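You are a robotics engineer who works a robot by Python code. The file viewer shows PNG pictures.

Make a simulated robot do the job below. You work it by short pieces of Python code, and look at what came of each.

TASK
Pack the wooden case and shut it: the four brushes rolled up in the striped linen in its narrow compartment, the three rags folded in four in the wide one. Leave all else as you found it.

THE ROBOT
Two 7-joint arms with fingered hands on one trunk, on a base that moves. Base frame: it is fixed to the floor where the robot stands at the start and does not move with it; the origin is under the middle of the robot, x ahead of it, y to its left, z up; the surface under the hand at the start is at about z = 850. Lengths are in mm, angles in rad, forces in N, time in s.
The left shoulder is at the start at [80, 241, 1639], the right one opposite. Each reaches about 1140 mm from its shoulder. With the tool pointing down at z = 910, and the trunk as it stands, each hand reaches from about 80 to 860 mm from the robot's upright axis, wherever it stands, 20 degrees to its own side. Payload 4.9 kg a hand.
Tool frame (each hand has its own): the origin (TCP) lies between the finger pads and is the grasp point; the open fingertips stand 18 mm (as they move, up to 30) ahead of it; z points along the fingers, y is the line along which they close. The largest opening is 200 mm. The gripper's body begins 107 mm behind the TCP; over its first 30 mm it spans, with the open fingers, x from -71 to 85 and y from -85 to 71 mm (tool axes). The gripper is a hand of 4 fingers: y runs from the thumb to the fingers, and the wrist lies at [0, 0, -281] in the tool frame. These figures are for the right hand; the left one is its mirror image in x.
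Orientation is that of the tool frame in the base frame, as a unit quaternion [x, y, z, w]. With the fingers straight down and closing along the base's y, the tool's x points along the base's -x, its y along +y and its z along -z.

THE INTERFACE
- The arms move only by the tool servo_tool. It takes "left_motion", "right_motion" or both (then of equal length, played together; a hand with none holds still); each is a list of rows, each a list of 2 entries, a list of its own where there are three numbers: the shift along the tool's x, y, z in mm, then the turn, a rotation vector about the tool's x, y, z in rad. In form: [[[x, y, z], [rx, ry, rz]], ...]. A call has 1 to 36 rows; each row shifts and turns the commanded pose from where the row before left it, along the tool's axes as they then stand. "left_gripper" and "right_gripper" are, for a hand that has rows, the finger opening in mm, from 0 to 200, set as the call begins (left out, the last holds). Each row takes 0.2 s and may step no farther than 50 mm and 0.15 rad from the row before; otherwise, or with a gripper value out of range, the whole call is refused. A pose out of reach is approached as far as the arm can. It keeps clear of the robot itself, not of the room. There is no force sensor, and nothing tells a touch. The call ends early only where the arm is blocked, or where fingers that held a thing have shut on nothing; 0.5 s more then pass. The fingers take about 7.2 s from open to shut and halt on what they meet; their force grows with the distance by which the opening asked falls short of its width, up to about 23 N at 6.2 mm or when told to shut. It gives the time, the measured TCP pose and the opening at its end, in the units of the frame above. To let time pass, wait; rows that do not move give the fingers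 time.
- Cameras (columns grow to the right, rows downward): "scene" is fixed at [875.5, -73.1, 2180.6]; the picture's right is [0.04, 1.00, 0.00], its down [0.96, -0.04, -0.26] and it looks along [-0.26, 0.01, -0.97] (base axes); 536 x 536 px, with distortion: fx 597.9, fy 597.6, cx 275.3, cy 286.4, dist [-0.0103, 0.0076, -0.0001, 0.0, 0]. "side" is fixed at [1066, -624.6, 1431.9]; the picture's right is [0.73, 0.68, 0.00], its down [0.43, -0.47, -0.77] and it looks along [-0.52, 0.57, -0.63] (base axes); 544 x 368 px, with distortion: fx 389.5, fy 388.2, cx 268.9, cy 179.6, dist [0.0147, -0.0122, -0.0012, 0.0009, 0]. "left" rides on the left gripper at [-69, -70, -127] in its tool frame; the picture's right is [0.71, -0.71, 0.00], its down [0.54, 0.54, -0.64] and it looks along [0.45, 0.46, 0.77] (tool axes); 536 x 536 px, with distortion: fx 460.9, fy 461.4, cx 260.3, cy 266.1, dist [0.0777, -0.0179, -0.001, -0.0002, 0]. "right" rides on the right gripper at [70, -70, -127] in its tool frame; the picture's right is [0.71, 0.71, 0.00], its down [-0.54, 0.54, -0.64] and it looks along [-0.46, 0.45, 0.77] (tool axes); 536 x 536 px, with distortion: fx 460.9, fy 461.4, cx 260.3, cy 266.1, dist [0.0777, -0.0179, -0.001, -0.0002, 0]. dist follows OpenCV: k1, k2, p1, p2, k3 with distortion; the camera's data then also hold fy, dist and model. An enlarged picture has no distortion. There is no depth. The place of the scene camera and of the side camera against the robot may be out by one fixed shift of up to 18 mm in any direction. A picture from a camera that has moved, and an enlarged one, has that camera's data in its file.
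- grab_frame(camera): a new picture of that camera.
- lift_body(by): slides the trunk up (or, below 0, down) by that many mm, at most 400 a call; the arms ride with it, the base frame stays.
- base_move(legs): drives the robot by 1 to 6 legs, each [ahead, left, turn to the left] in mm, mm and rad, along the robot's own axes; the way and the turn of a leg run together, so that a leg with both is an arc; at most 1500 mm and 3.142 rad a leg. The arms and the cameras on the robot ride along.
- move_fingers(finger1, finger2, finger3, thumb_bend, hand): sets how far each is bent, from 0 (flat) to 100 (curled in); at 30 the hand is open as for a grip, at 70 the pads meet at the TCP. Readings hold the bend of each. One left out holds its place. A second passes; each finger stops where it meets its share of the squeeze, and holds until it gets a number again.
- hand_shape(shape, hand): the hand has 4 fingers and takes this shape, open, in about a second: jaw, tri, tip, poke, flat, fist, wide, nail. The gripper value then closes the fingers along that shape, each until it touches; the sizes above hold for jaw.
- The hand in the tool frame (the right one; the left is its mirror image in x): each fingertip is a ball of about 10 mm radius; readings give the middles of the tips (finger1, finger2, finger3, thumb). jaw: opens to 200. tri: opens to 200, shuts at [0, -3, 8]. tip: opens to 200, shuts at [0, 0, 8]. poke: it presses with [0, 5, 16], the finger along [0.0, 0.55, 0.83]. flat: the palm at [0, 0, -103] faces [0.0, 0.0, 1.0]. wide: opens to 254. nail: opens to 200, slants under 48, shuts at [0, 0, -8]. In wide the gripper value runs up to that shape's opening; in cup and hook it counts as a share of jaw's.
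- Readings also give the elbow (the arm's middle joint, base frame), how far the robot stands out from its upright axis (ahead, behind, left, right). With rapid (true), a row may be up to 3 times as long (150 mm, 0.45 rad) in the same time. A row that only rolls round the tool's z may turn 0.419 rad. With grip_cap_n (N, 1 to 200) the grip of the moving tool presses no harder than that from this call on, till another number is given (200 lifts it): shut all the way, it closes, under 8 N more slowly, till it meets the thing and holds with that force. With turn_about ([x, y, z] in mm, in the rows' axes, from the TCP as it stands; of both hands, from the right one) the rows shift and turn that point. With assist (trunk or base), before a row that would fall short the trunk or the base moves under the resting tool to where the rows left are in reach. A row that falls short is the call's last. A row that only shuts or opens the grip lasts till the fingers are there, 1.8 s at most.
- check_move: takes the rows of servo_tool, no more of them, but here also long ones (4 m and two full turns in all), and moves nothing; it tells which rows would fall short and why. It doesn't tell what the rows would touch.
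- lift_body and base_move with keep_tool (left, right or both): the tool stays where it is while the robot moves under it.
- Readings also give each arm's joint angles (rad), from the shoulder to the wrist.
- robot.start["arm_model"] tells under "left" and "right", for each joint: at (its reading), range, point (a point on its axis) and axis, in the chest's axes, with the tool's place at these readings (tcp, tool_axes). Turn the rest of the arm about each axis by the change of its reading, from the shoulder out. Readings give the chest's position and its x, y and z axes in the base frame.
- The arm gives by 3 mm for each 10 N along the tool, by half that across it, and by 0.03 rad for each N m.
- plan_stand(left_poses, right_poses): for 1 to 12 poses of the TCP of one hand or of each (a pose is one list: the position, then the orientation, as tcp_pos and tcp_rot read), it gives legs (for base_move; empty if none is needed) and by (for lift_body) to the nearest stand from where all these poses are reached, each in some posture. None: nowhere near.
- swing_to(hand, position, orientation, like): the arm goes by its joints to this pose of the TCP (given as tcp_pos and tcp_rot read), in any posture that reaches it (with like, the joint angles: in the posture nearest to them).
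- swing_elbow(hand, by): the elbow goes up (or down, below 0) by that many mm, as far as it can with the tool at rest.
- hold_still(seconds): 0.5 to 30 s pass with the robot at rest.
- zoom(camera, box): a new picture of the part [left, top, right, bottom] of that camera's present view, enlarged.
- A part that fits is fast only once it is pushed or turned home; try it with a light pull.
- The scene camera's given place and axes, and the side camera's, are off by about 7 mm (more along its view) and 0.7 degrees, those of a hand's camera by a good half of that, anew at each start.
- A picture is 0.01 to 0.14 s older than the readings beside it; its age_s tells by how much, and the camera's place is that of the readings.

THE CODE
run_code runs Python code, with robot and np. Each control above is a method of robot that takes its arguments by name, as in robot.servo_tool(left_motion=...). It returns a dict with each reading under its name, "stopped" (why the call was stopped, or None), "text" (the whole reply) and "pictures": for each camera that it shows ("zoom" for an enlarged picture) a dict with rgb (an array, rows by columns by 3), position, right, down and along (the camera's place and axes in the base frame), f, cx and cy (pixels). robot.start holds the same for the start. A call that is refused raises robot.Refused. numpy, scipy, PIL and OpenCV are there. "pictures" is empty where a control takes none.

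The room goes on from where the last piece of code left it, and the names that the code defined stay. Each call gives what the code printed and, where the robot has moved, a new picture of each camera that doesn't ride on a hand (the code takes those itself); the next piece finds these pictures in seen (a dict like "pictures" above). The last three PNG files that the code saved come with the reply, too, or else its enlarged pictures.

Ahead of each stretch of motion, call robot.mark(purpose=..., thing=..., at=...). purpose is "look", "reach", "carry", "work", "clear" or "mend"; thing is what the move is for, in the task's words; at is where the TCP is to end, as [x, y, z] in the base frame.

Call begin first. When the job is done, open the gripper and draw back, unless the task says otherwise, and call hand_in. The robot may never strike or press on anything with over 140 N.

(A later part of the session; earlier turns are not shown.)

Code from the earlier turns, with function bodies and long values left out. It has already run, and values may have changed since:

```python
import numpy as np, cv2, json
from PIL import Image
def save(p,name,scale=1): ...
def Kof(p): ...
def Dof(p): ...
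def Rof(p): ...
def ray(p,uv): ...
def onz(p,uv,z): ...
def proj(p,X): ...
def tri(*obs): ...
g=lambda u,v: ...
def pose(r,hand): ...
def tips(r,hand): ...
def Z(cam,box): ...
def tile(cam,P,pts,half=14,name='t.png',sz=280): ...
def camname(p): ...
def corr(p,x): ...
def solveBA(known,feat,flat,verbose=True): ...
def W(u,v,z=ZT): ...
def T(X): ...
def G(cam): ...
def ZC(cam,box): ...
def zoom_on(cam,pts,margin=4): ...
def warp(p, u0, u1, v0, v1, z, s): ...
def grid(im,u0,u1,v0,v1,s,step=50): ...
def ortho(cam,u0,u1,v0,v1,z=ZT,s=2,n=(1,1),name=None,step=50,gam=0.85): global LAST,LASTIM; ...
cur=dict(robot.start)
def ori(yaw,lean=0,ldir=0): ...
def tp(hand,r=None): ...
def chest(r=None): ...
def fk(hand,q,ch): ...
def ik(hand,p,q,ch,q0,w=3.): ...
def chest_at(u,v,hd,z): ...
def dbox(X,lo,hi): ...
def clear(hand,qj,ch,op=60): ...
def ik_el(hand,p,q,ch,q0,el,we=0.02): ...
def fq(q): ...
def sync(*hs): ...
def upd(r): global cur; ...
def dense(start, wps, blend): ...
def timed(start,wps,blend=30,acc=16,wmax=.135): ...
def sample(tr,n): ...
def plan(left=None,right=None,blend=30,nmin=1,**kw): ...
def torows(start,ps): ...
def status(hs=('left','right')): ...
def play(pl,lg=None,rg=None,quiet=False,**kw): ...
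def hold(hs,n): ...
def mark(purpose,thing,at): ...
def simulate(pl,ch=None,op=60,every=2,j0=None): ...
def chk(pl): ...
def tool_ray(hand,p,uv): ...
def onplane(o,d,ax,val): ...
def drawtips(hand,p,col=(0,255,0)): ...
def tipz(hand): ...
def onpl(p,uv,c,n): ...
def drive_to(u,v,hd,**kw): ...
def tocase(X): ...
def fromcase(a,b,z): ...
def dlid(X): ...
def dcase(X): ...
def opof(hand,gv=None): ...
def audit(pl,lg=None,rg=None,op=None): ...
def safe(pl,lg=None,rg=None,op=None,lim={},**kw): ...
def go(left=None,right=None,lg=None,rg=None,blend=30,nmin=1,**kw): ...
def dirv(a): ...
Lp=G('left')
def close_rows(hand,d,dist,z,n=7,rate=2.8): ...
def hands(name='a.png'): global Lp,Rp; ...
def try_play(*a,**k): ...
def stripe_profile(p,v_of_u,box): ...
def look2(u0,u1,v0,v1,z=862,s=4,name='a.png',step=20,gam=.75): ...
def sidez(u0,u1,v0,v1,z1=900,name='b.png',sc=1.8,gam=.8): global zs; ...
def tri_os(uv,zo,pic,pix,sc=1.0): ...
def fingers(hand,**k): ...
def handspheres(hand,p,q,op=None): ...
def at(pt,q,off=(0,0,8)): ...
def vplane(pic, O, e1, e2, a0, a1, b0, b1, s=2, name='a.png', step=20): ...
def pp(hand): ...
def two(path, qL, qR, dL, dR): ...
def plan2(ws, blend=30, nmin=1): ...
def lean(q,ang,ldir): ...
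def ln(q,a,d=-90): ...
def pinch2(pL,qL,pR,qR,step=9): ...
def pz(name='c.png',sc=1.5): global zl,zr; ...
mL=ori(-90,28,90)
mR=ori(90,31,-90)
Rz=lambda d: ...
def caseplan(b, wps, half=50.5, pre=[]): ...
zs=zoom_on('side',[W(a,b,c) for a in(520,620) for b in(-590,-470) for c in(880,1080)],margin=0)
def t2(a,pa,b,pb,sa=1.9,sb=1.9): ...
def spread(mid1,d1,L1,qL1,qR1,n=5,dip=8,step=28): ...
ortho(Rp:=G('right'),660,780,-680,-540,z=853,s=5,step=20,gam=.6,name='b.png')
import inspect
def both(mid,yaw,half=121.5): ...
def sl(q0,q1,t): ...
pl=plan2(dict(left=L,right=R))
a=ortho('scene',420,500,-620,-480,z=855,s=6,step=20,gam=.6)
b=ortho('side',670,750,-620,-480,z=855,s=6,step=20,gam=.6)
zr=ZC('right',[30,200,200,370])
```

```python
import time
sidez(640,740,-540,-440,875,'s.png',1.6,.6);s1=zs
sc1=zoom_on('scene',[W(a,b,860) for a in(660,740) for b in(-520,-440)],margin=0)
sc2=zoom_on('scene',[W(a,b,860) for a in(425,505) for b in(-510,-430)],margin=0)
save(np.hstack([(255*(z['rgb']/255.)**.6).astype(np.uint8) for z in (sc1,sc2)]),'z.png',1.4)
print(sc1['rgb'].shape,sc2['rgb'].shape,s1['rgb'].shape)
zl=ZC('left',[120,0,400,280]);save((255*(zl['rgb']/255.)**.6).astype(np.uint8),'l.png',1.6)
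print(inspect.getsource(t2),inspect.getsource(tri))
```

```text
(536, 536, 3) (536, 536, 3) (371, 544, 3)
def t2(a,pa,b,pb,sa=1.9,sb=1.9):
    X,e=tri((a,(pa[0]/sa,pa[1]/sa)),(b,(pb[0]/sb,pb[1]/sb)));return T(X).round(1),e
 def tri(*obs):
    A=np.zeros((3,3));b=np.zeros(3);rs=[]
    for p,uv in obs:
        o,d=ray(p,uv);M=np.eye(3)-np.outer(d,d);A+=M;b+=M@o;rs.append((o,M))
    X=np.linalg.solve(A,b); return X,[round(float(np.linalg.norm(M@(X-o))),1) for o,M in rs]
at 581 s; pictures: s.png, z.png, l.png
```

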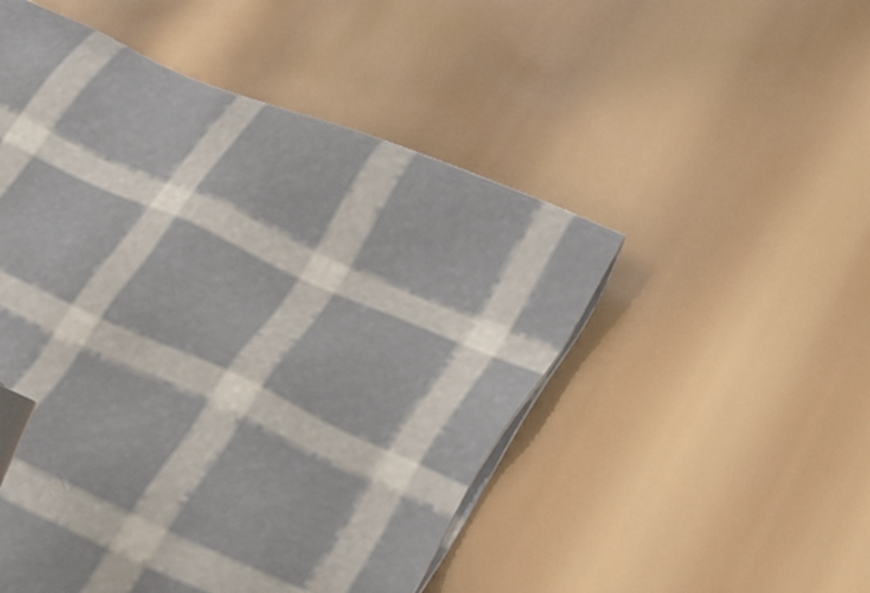

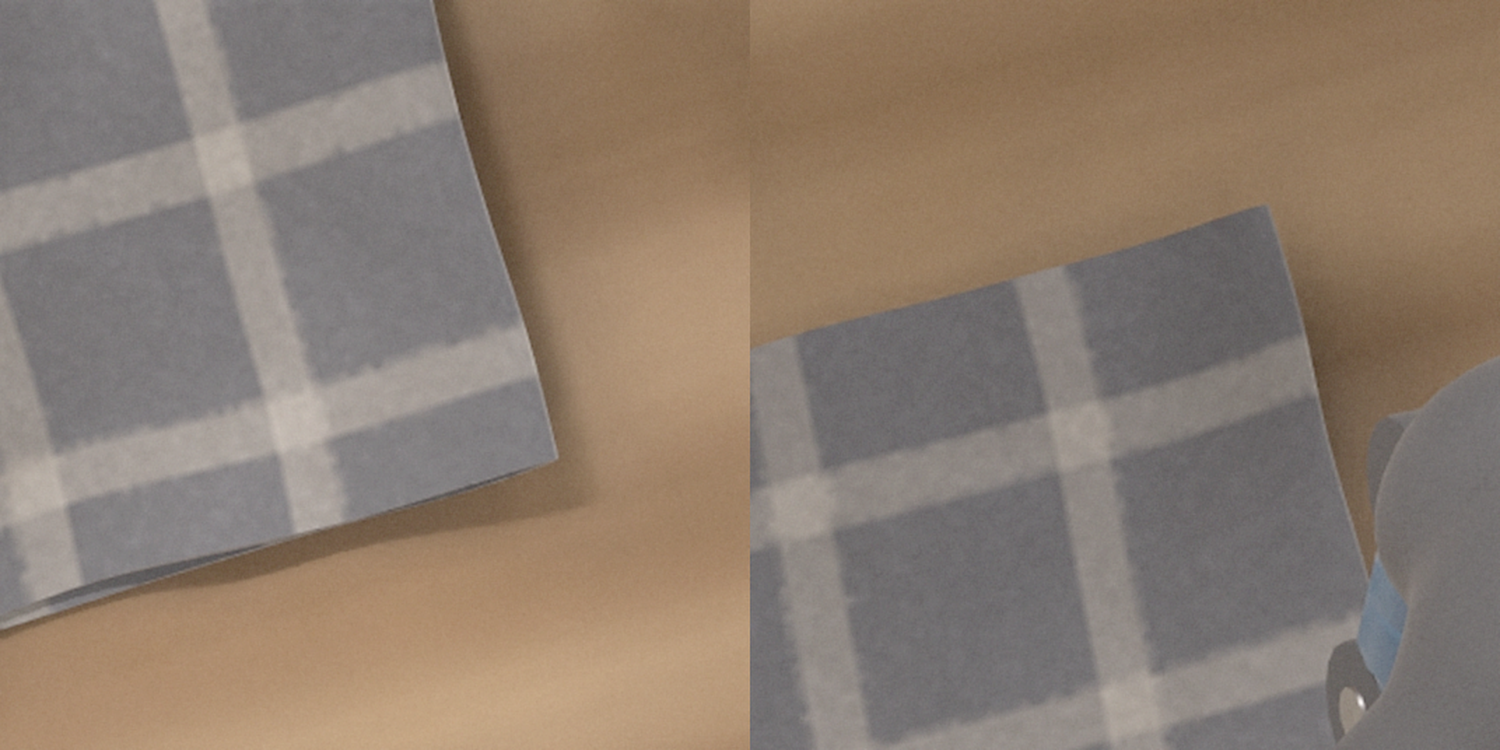

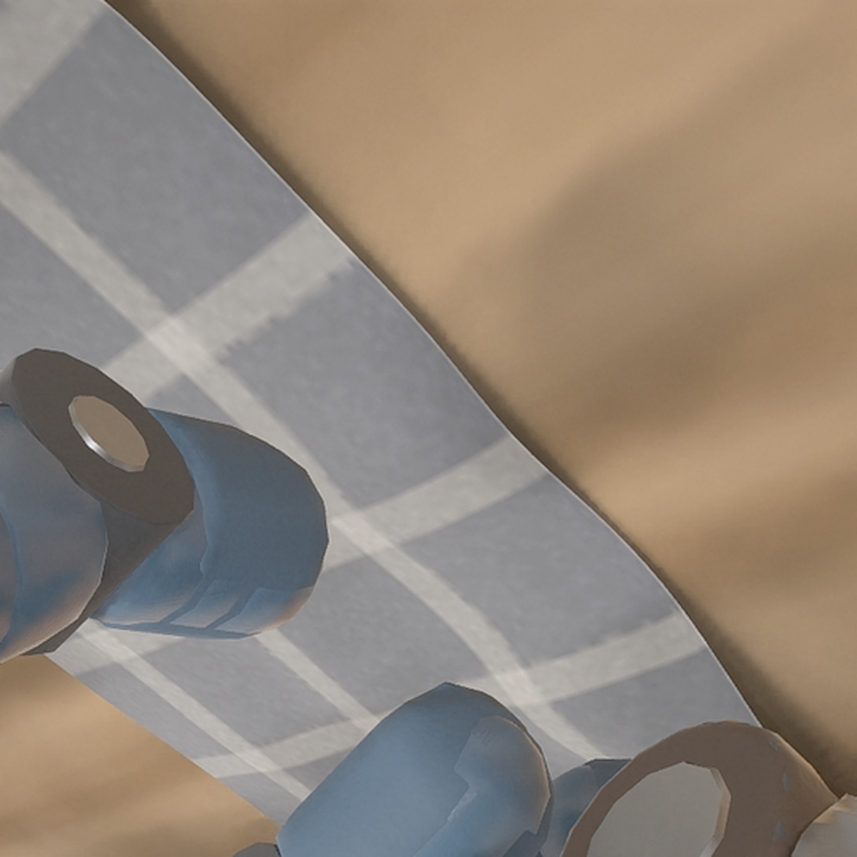

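```python
print('far F corner',t2(s1,(624,237),sc1,(557,460),1.6,1.4))
print('far cross 1',t2(s1,(487,338),sc1,(298,421),1.6,1.4))
print('far cross 2',t2(s1,(397,473),sc1,(36,492),1.6,1.4))
print('F stripe 1',t2(s1,(558,208),sc1,(531,350),1.6,1.4))
print('F stripe 2',t2(s1,(402,145),sc1,(450,90),1.6,1.4))
print('F stripe 3 (side,left)',t2(s1,(250,98),zl,(690,630),1.6,1.6))
print('F stripe 4 (side,left)',t2(s1,(110,38),zl,(530,455),1.6,1.6))
zl2=ZC('left',[0,0,200,200]);
sidez(425,520,-520,-430,875,'s.png',1.6,.6);s2=zs
save(Lp['rgb'],'l.png',1.6)
```

```text
far F corner (array([ 719.9, -458.8,  858.5]), [0.6, 0.6])
far cross 1 (array([ 702.4, -493.2,  853.2]), [0.4, 0.4])
far cross 2 (array([ 699.6, -531.9,  852.2]), [0.6, 0.6])
F stripe 1 (array([ 703.9, -457.9,  858.6]), [0.7, 0.7])
F stripe 2 (array([ 665.4, -458.2,  859.9]), [0.2, 0.2])
F stripe 3 (side,left) (array([ 626.3, -456.9,  854.5]), [0.3, 0.3])
F stripe 4 (side,left) (array([ 588.2, -454.7,  853.7]), [0.3, 0.3])
at 581 s; pictures: s.png, l.png
```

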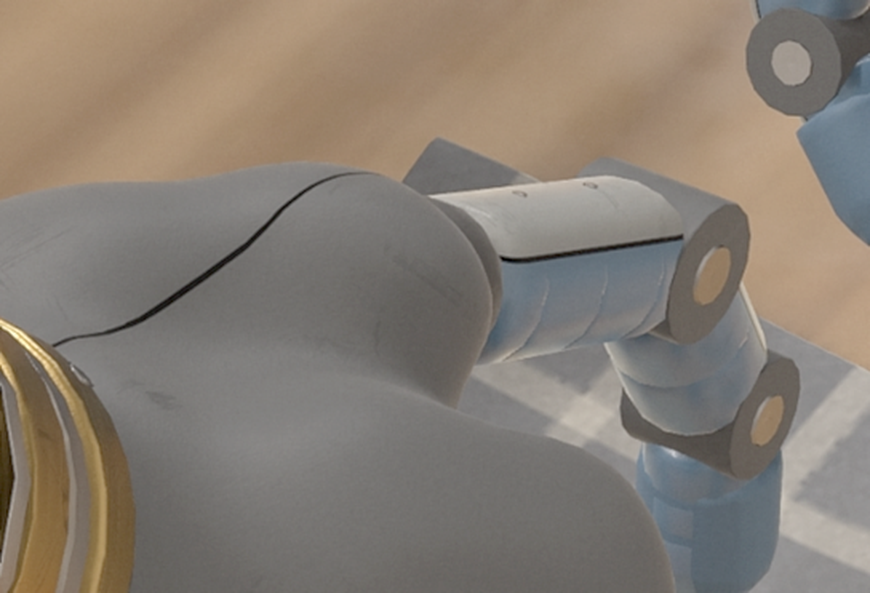

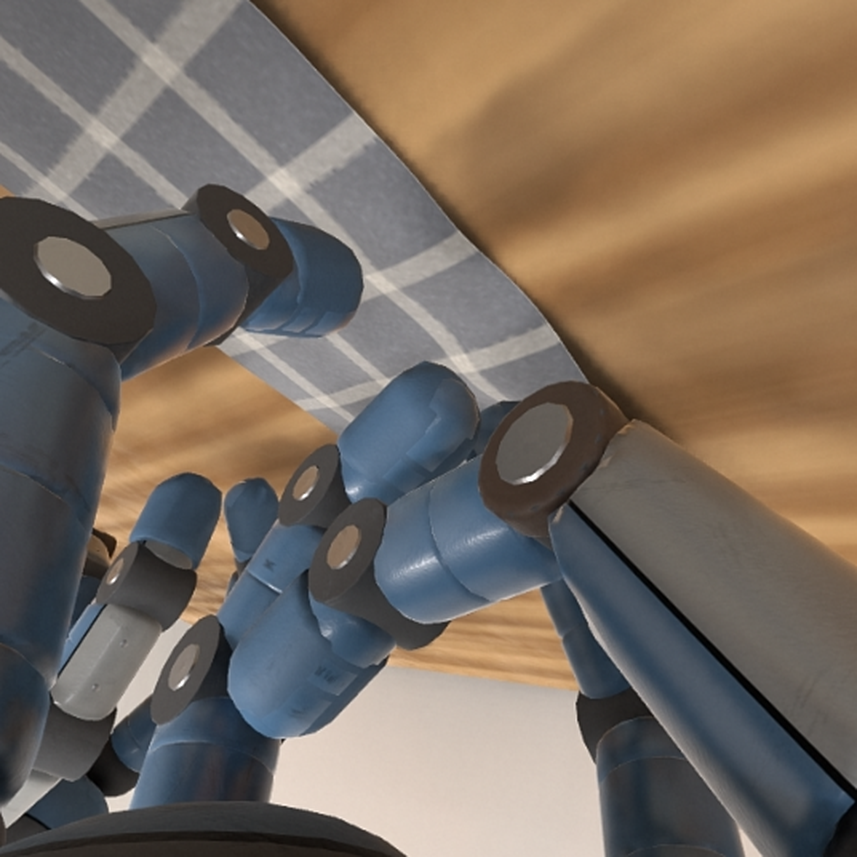

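```python
print('near F corner',t2(s2,(437,139),sc2,(1268-750,206),1.6,1.4))
# reference: far open corner, which lies on the table
sidez(660,740,-610,-500,860,'s.png',1.5,.6);s3=zs
sc3=zoom_on('scene',[W(a,b,855) for a in(680,740) for b in(-620,-540)],margin=0);save((255*(sc3['rgb']/255.)**.6).astype(np.uint8),'z.png',1.4)
```

```text
near F corner (array([ 449.7, -444.3,  863.6]), [0.2, 0.2])
at 581 s; pictures: s.png, z.png
```

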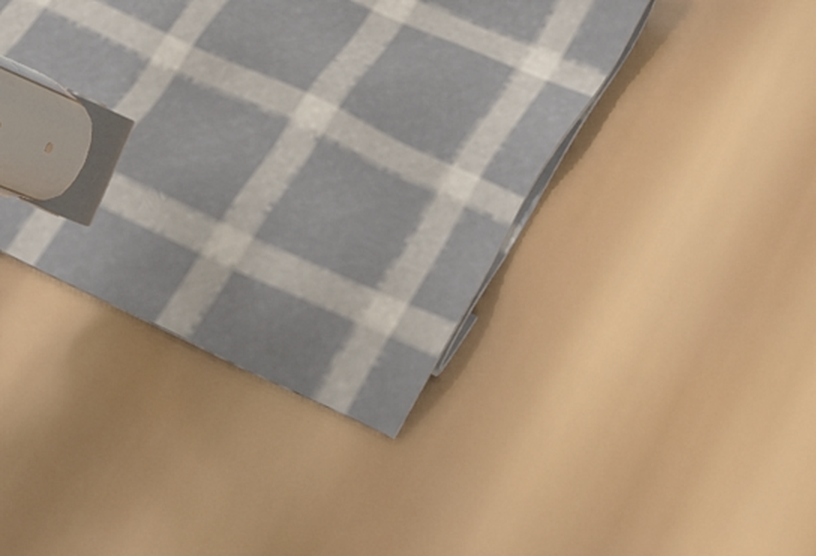

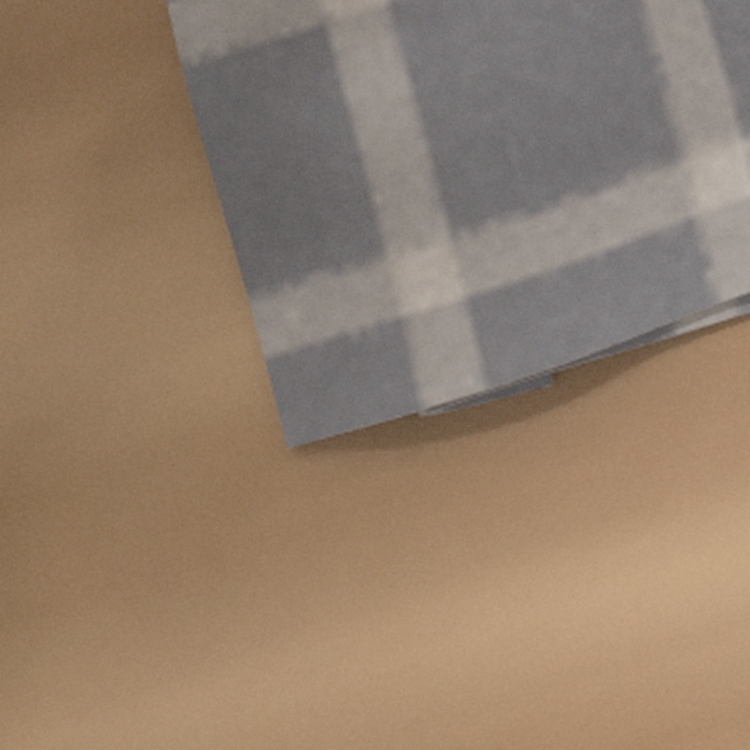

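```python
print('far open corner',t2(s3,(397,438),sc3,(292,447),1.5,1.4))
print('tuck fold',t2(s3,(436,377),sc3,(420,415),1.5,1.4),'tuck edge',t2(s3,(477,314),sc3,(553,385),1.5,1.4))
```

```text
far open corner (array([ 714. , -593.9,  850.2]), [0.6, 0.6])
tuck fold (array([ 715.3, -577.2,  850.3]), [0.7, 0.7]) tuck edge (array([ 717.2, -559.8,  851.3]), [0.8, 0.8])
at 581 s; pictures: none, as the robot has not moved
```

```python
gL2=ori(-3);gR2=ori(-3,14,177)
pL=np.array([464,-452.5,861.5]);pR=np.array([704,-463,863.3])
L=[(at((500,-432,915),sl(mL,gL2,.5)),sl(mL,gL2,.5),40),(at(pL+[-1.5,0.5,28],gL2),gL2,30)]
R=[(at((675,-575,920),sl(mR,gR2,.5)),sl(mR,gR2,.5),40),(at(pR+[0,0,28],gR2),gR2,30)]
pl=plan2(dict(left=L,right=R));print(audit(pl))
mark('mend','grey rag',(704,-463,899))
safe(pl)
fingers('left',finger1=65,finger3=65);fingers('right',finger1=65,finger3=65)
hands('h.png')
a=ortho(Lp,430,510,-500,-410,z=862,s=6,step=10,gam=.7);b=ortho(Rp,660,740,-510,-420,z=860,s=6,step=10,gam=.7)
Image.fromarray(np.hstack([a,b])).save('o.png');print(tipz('left'),tipz('right'))
```

```text
{'left': {'lid': 110, 'case': 81, 'table': 29, 'wall': 349, 'ik': 0, 'j': [0.6, 1.12, -2.01, 2.0, 0.97, -1.41, 1.5]}, 'right': {'lid': 135, 'case': 137, 'table': 31, 'wall': 232, 'ik': 0, 'j': [0.33, 1.21, -1.87, 1.49, 0.97, -1.21, 1.4]}, 'hands': 23}
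t 585.4 rows 15
left tcp [ 463.9 -452.8  896.8] off [ 1.4 -0.8 -0.7] ang 0.008 w 60.3 fingers j [0.59, 1.14, -2.02, 2.02, 0.97, -1.39, 1.52] el [ 425.  -50. 1277.]
right tcp [ 703.8 -464.8  897.3] off [ 1.8 -1.9 -1.8] ang 0.004 w 60.3 fingers j [0.32, 1.24, -1.9, 1.49, 0.99, -1.19, 1.44] el [ 486. -820. 1323.]
left 586.7 [[-22.1, -0.3, 8.6], [-0.5, -3.0, -11.2], [22.8, -0.5, 7.6], [0.7, 32.9, -53.2]] [65.0, 79.0, 65.0, 100.0] None
right 588.0 [[22.5, 0.0, 7.8], [-0.2, 49.2, 7.8], [-23.4, 0.2, 7.9], [-0.1, 35.1, -48.5]] [65.0, 54.0, 65.0, 100.0] None
[[ 462.3 -474.9  888.2]
 [ 460.8 -453.1  906.3]
 [ 464.7 -430.   889.2]
 [ 496.5 -453.9  950.1]] [[ 707.  -442.5  889.8]
 [ 753.4 -467.7  901.6]
 [ 704.6 -488.3  889.8]
 [ 726.2 -466.1  952.9]]
at 588 s; pictures: scene, side, h.png, o.png
```

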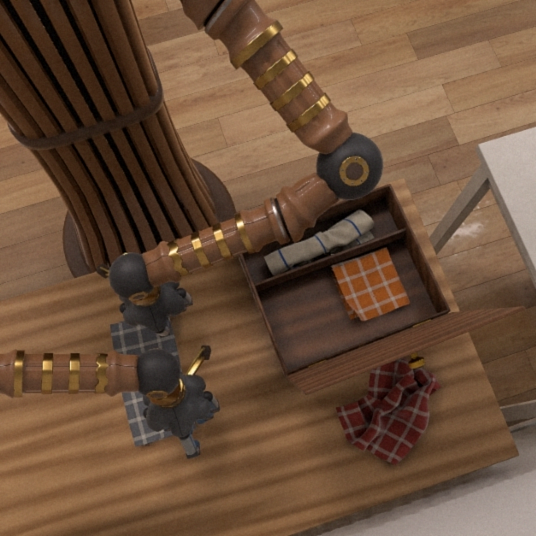

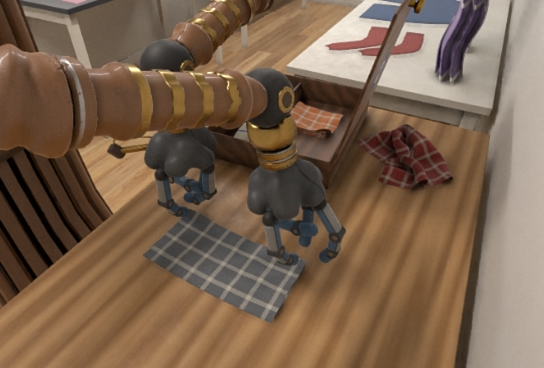

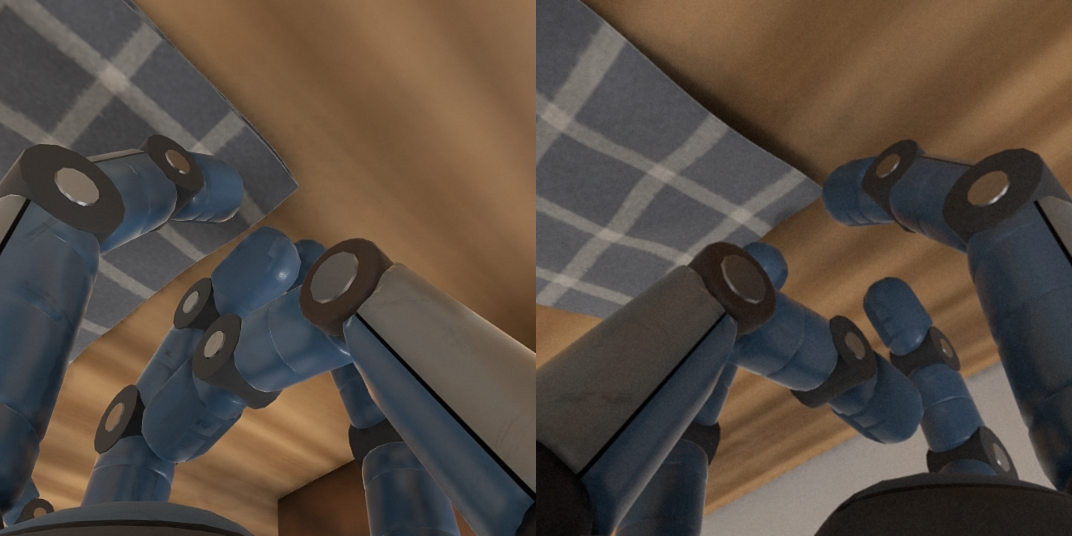

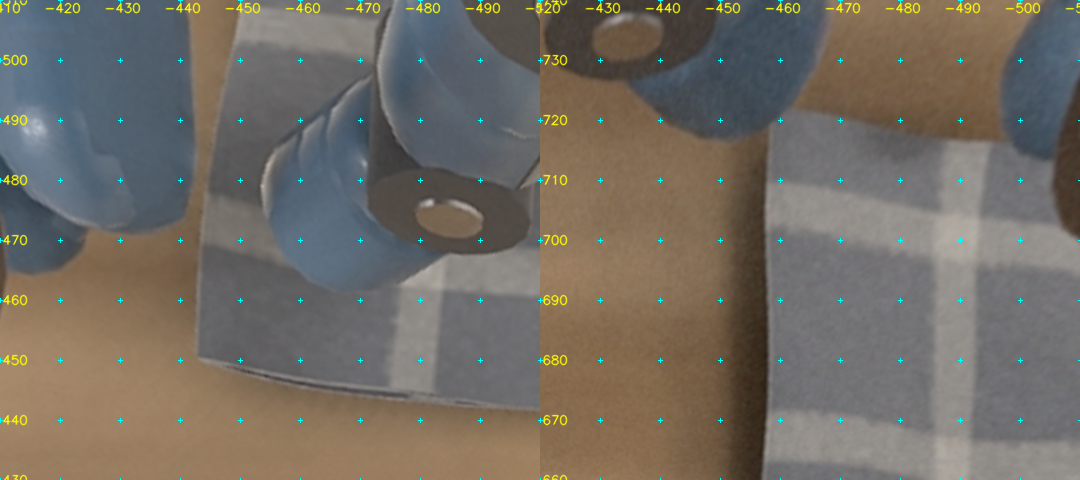

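```python
pL=np.array([463,-451.5,862.0]);pR=np.array([703,-463,863.2])
go(left=[(at(pL,gL2),gL2,9)],right=[(at(pR,gR2),gR2,9)])
print(tipz('left')[[0,2]],tipz('right')[[0,2]])
pz('pz.png');sidez(640,760,-540,-420,875,'s.png',1.6,.6)
```

```text
t 589.3 rows 4
left tcp [ 464.  -453.6  871.2] off [ 1.  -2.1  1.2] ang 0.012 w 57.1 fingers j [0.59, 1.12, -2.06, 1.97, 0.95, -1.35, 1.5] el [ 421.  -54. 1267.]
right tcp [ 702.8 -465.9  870.5] off [ 1.7 -3.  -0.5] ang 0.004 w 55.9 fingers j [0.31, 1.22, -1.93, 1.45, 0.97, -1.15, 1.43] el [ 482. -812. 1310.]
[[ 462.  -473.5  863.6]
 [ 464.9 -430.8  863.4]] [[ 705.9 -443.5  862.9]
 [ 703.4 -487.6  862.6]]
at 589 s; pictures: scene, side, pz.png, s.png
```

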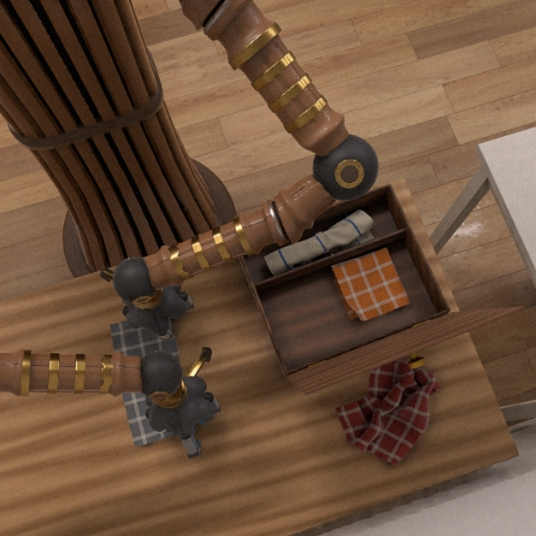

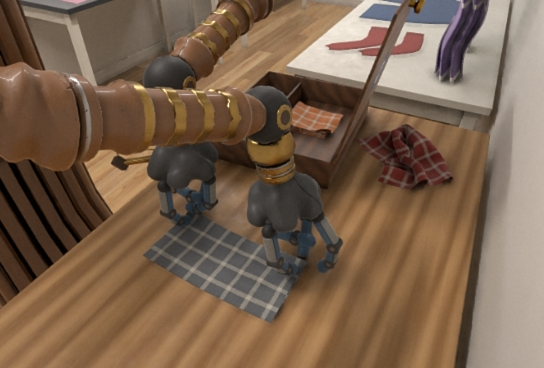

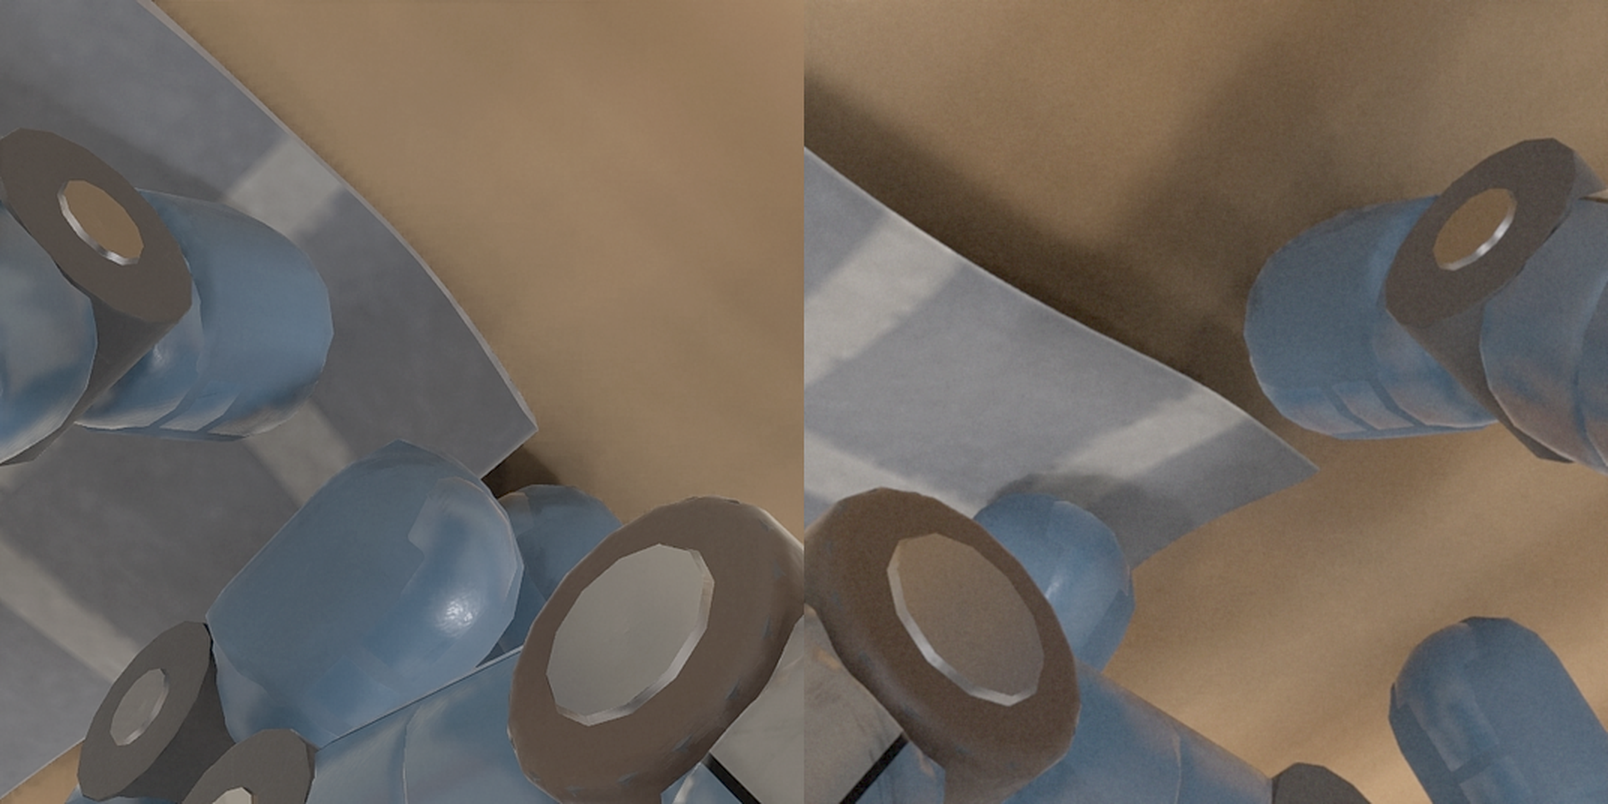

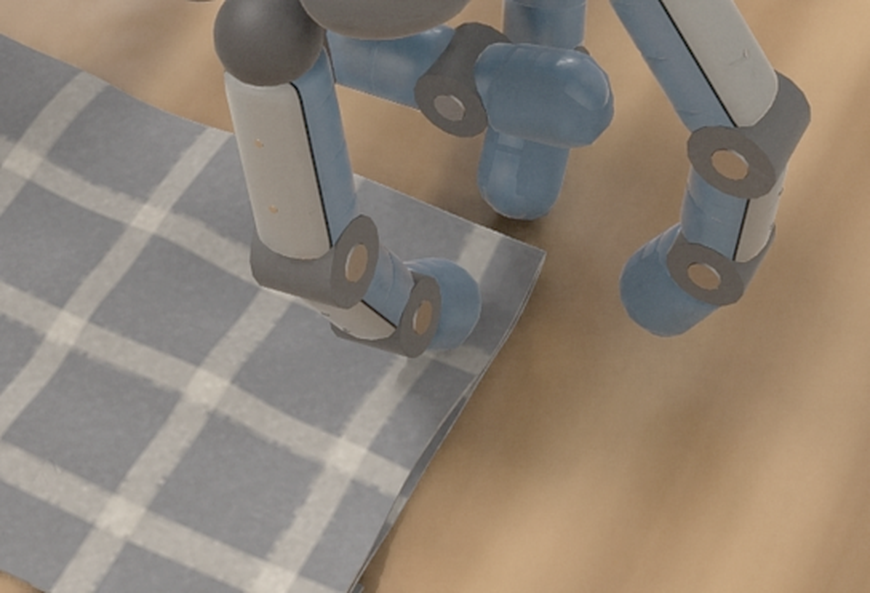

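```python
print('far F',t2(zs,(545,250),zr,(1318-804,467),1.6,1.5))
print('far stripe',t2(zs,(487,229),zr,(1218-804,398),1.6,1.5))
s1=zs
sidez(425,520,-520,-410,875,'s.png',1.6,.6)
upd(robot.hold_still(seconds=0.5)) if False else None
print(cur['left_bend'],cur['right_bend'])
```

```text
far F (array([ 719.8, -459. ,  860. ]), [1.0, 1.0])
far stripe (array([ 704. , -458.4,  858.8]), [1.0, 1.0])
[65.0, 79.0, 65.0, 100.0] [65.0, 54.0, 65.0, 100.0]
at 589 s; pictures: s.png
```

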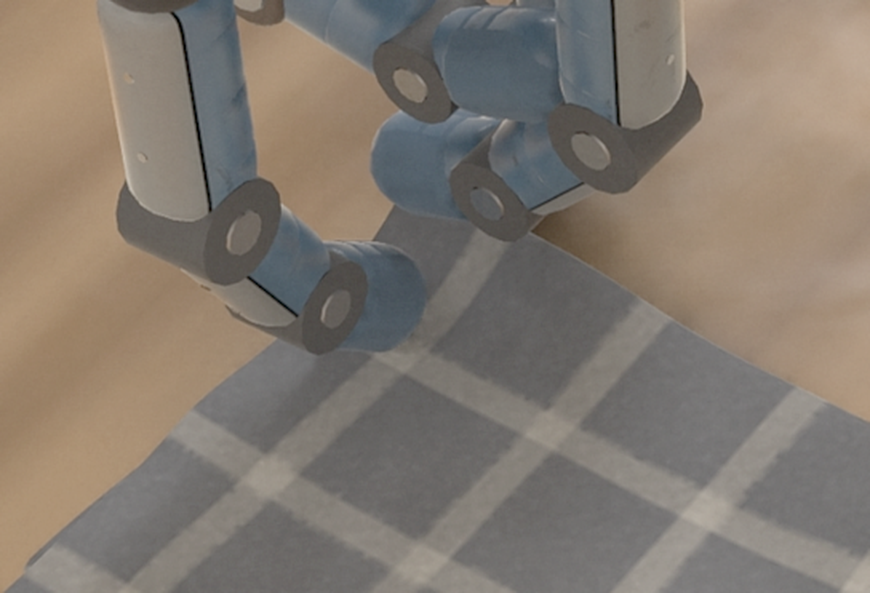

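```python
gL3=lean(gL2,3,87);gR3=lean(gR2,3,87)
go(left=[(at(pL+[0,0,-1.2],gL3),gL3,6)],right=[(at(pR+[0,0,-1.2],gR3),gR3,6)])
print(tipz('left')[[0,2]],tipz('right')[[0,2]])
fingers('left',finger1=74,finger3=74);fingers('right',finger1=74,finger3=74)
for h in('left','right'):
    t=tipz(h);print(h,np.linalg.norm(t[0]-t[2]),cur[h+'_bend'],pp(h))
pz('pz.png');sidez(640,760,-540,-420,875,'s.png',1.6,.6);sidez(425,520,-520,-410,875,'s2.png',1.6,.6)
```

```text
t 590.2 rows 2
left tcp [ 464.2 -451.5  870. ] off [ 1.2 -0.4  1.2] ang 0.003 w 56.9 fingers j [0.63, 1.11, -2.06, 1.98, 0.95, -1.31, 1.48] el [ 413.  -41. 1264.]
right tcp [ 702.9 -464.   870.4] off [ 1.8 -1.5  0.6] ang 0.004 w 53.1 fingers j [0.27, 1.22, -1.93, 1.42, 0.97, -1.19, 1.44] el [ 486. -798. 1312.]
[[ 462.2 -473.9  863.8]
 [ 464.8 -430.6  860.2]] [[ 707.  -443.7  862. ]
 [ 703.5 -486.1  863.6]]
left 591.5 [[-7.5, 0.5, 5.6], [1.1, -3.6, -10.7], [13.1, 0.8, 7.3], [0.7, 32.9, -53.2]] [71.0, 79.0, 69.0, 100.0] None
right 592.7 [[12.6, -0.1, 7.9], [-0.2, 49.2, 7.8], [-3.8, 0.2, 2.8], [-0.1, 35.0, -49.2]] [69.0, 54.0, 73.0, 100.0] None
left 20.6722035593693 [71.0, 79.0, 69.0, 100.0] [ 465.2 -448.5  862.9]
right 17.177310616042337 [69.0, 54.0, 73.0, 100.0] [ 704.6 -459.2  864.7]
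at 593 s; pictures: scene, side, pz.png, s.png, s2.png
```

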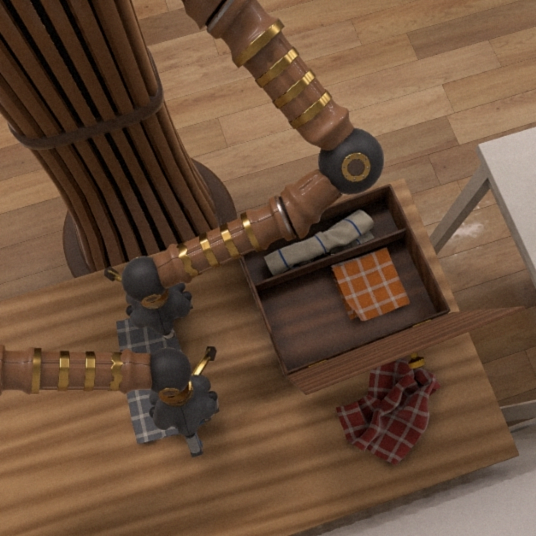

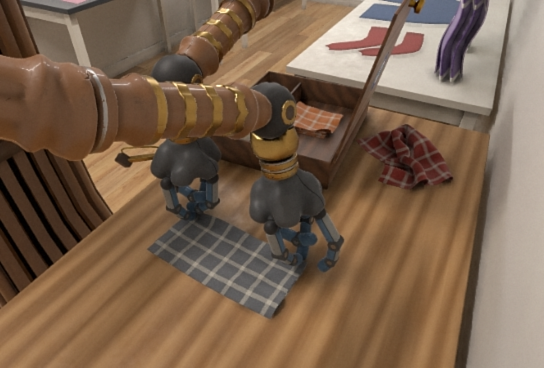

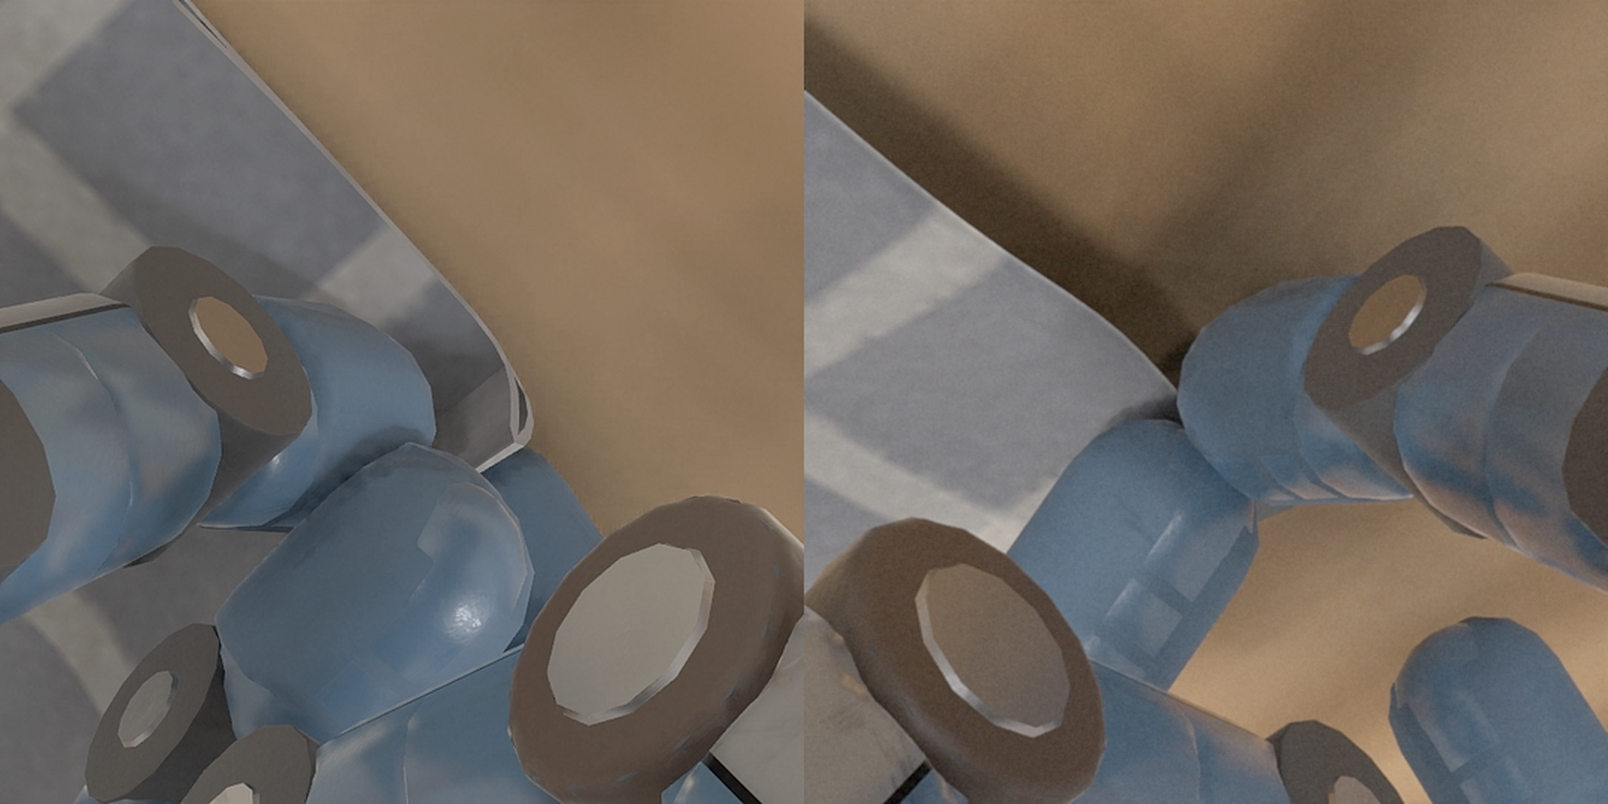

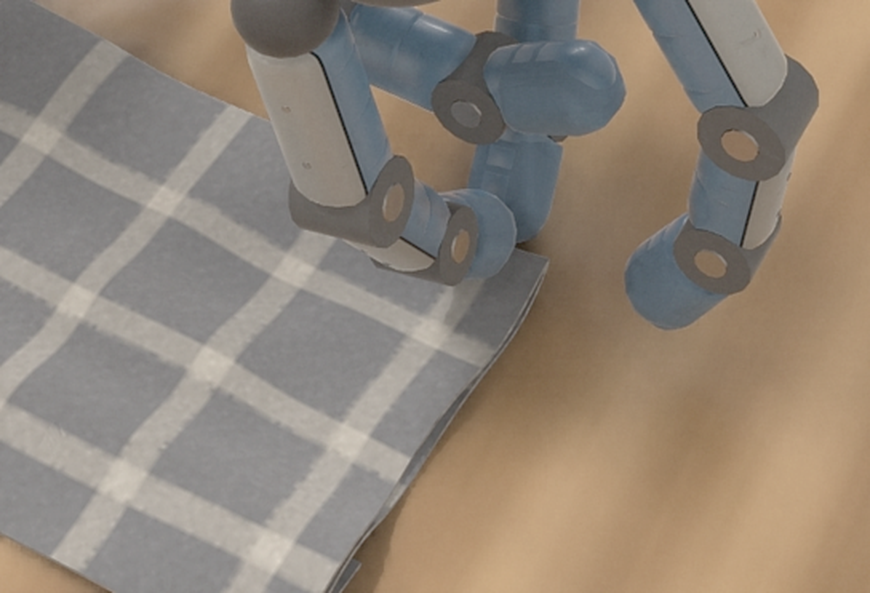

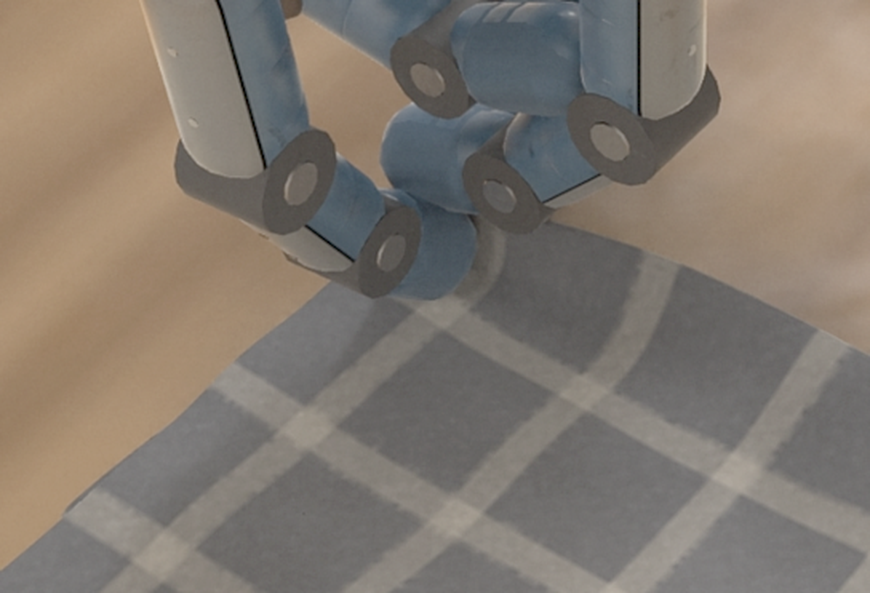

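```python
gR4=lean(gR2,6,87)
go(right=[(at(pR+[0,6,9],gR4),gR4,9)])
fingers('right',finger1=67,finger3=63)
print(tipz('right')[[0,2]])
pz('pz.png');sidez(640,760,-540,-420,875,'s.png',1.6,.6)
```

```text
t 593.6 rows 2
right tcp [ 702.2 -458.4  878.3] off [ 1.1 -2.3 -1.6] ang 0.005 w 52.5 fingers j [0.23, 1.23, -1.92, 1.41, 0.99, -1.24, 1.44] el [ 491. -782. 1318.]
right 594.9 [[16.8, 0.0, 7.9], [-0.2, 49.2, 7.8], [-25.6, -0.1, 7.6], [0.2, 34.2, -49.8]] [67.0, 54.0, 64.0, 100.0] None
[[ 705.7 -442.5  869.2]
 [ 703.2 -484.6  873.8]]
at 595 s; pictures: scene, side, pz.png, s.png
```

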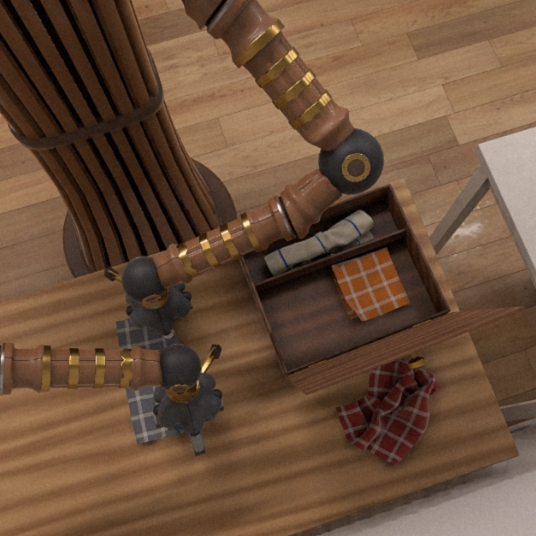

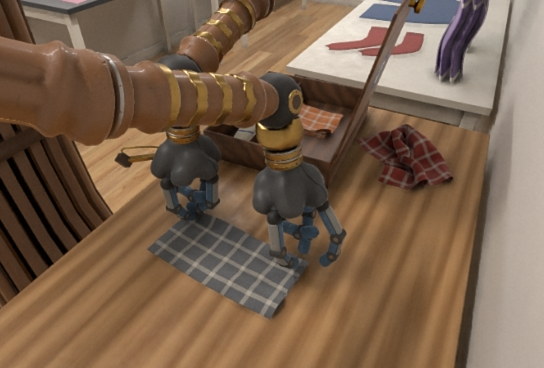

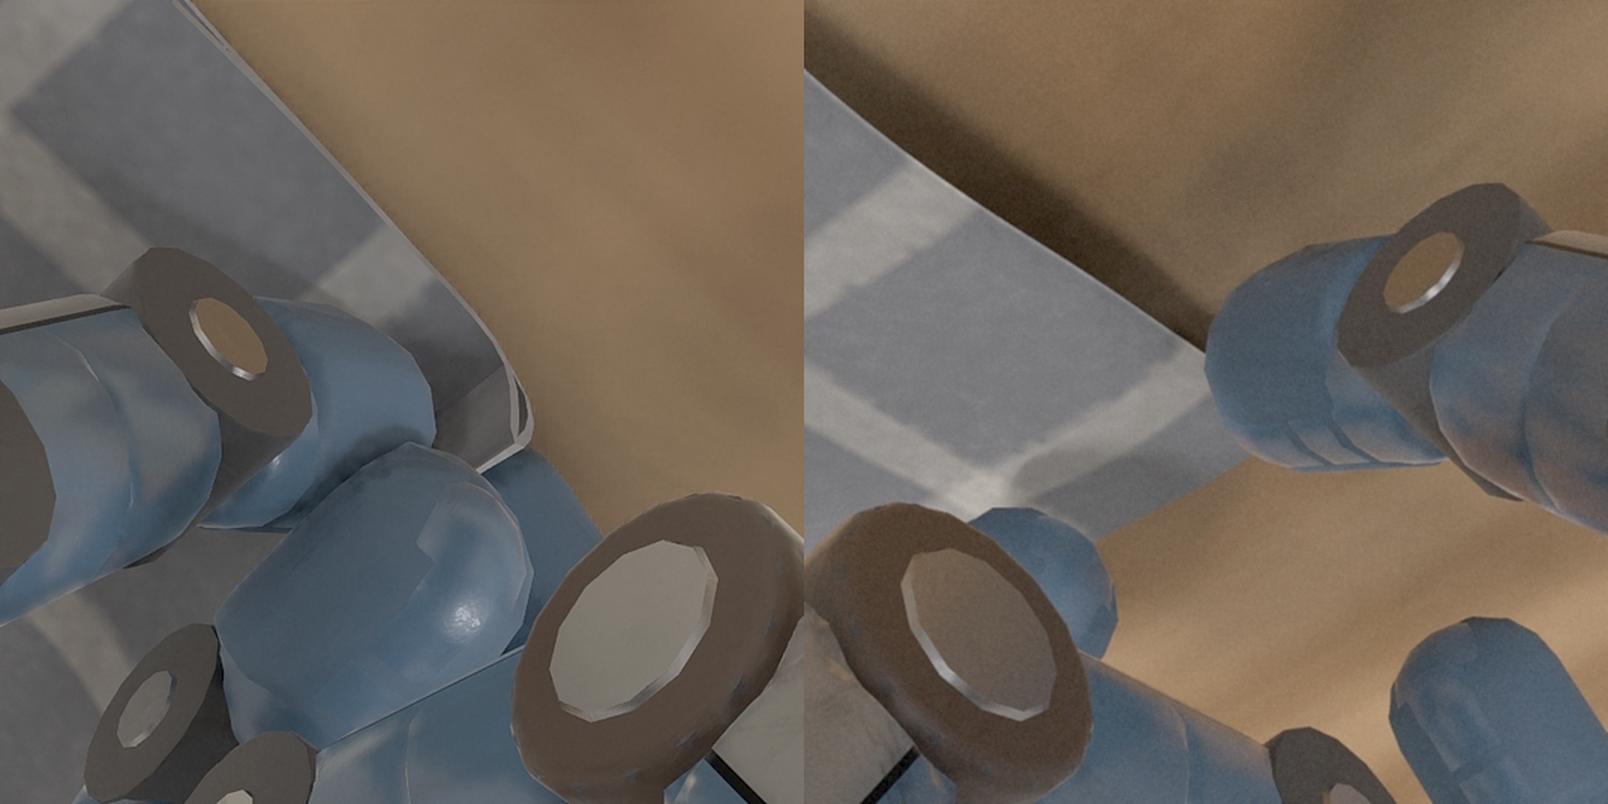

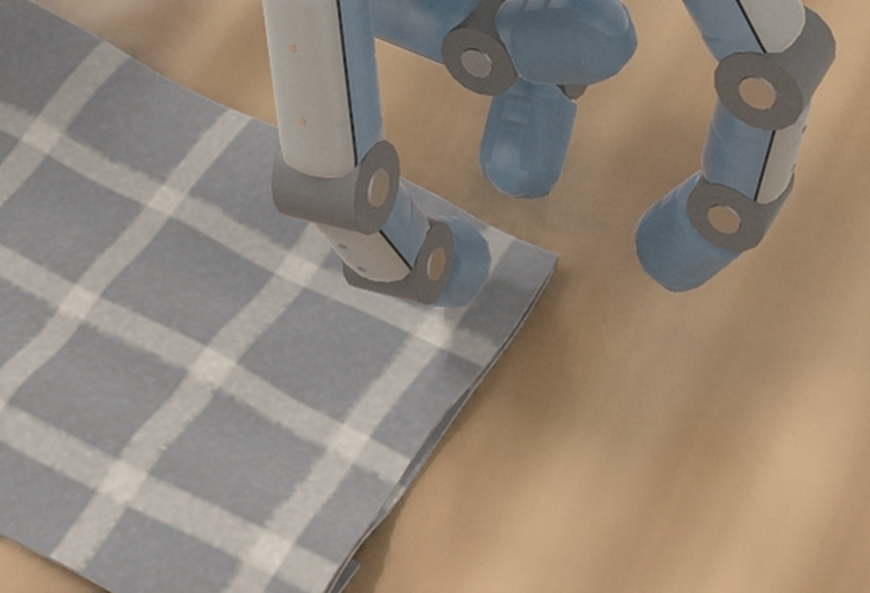

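```python
print('F stripe1 left side',t2(zs,(500,232),zr,(1180-804,338),1.6,1.5))
print('cross',t2(zs,(436,327),zr,(985-804,490),1.6,1.5))
print('cross2',t2(zs,(297,268),zr,(760-804,330),1.6,1.5))
sidez(430,760,-620,-420,875,'s.png',2,.6)
save(G('right')['rgb'],'r.png',1.6)
```

```text
F stripe1 left side (array([ 705.3, -455.3,  854.3]), [0.1, 0.1])
cross (array([ 703.6, -488.8,  854.3]), [0.9, 0.9])
cross2 (array([ 666.9, -485. ,  852. ]), [3.7, 3.7])
at 595 s; pictures: s.png, r.png
```

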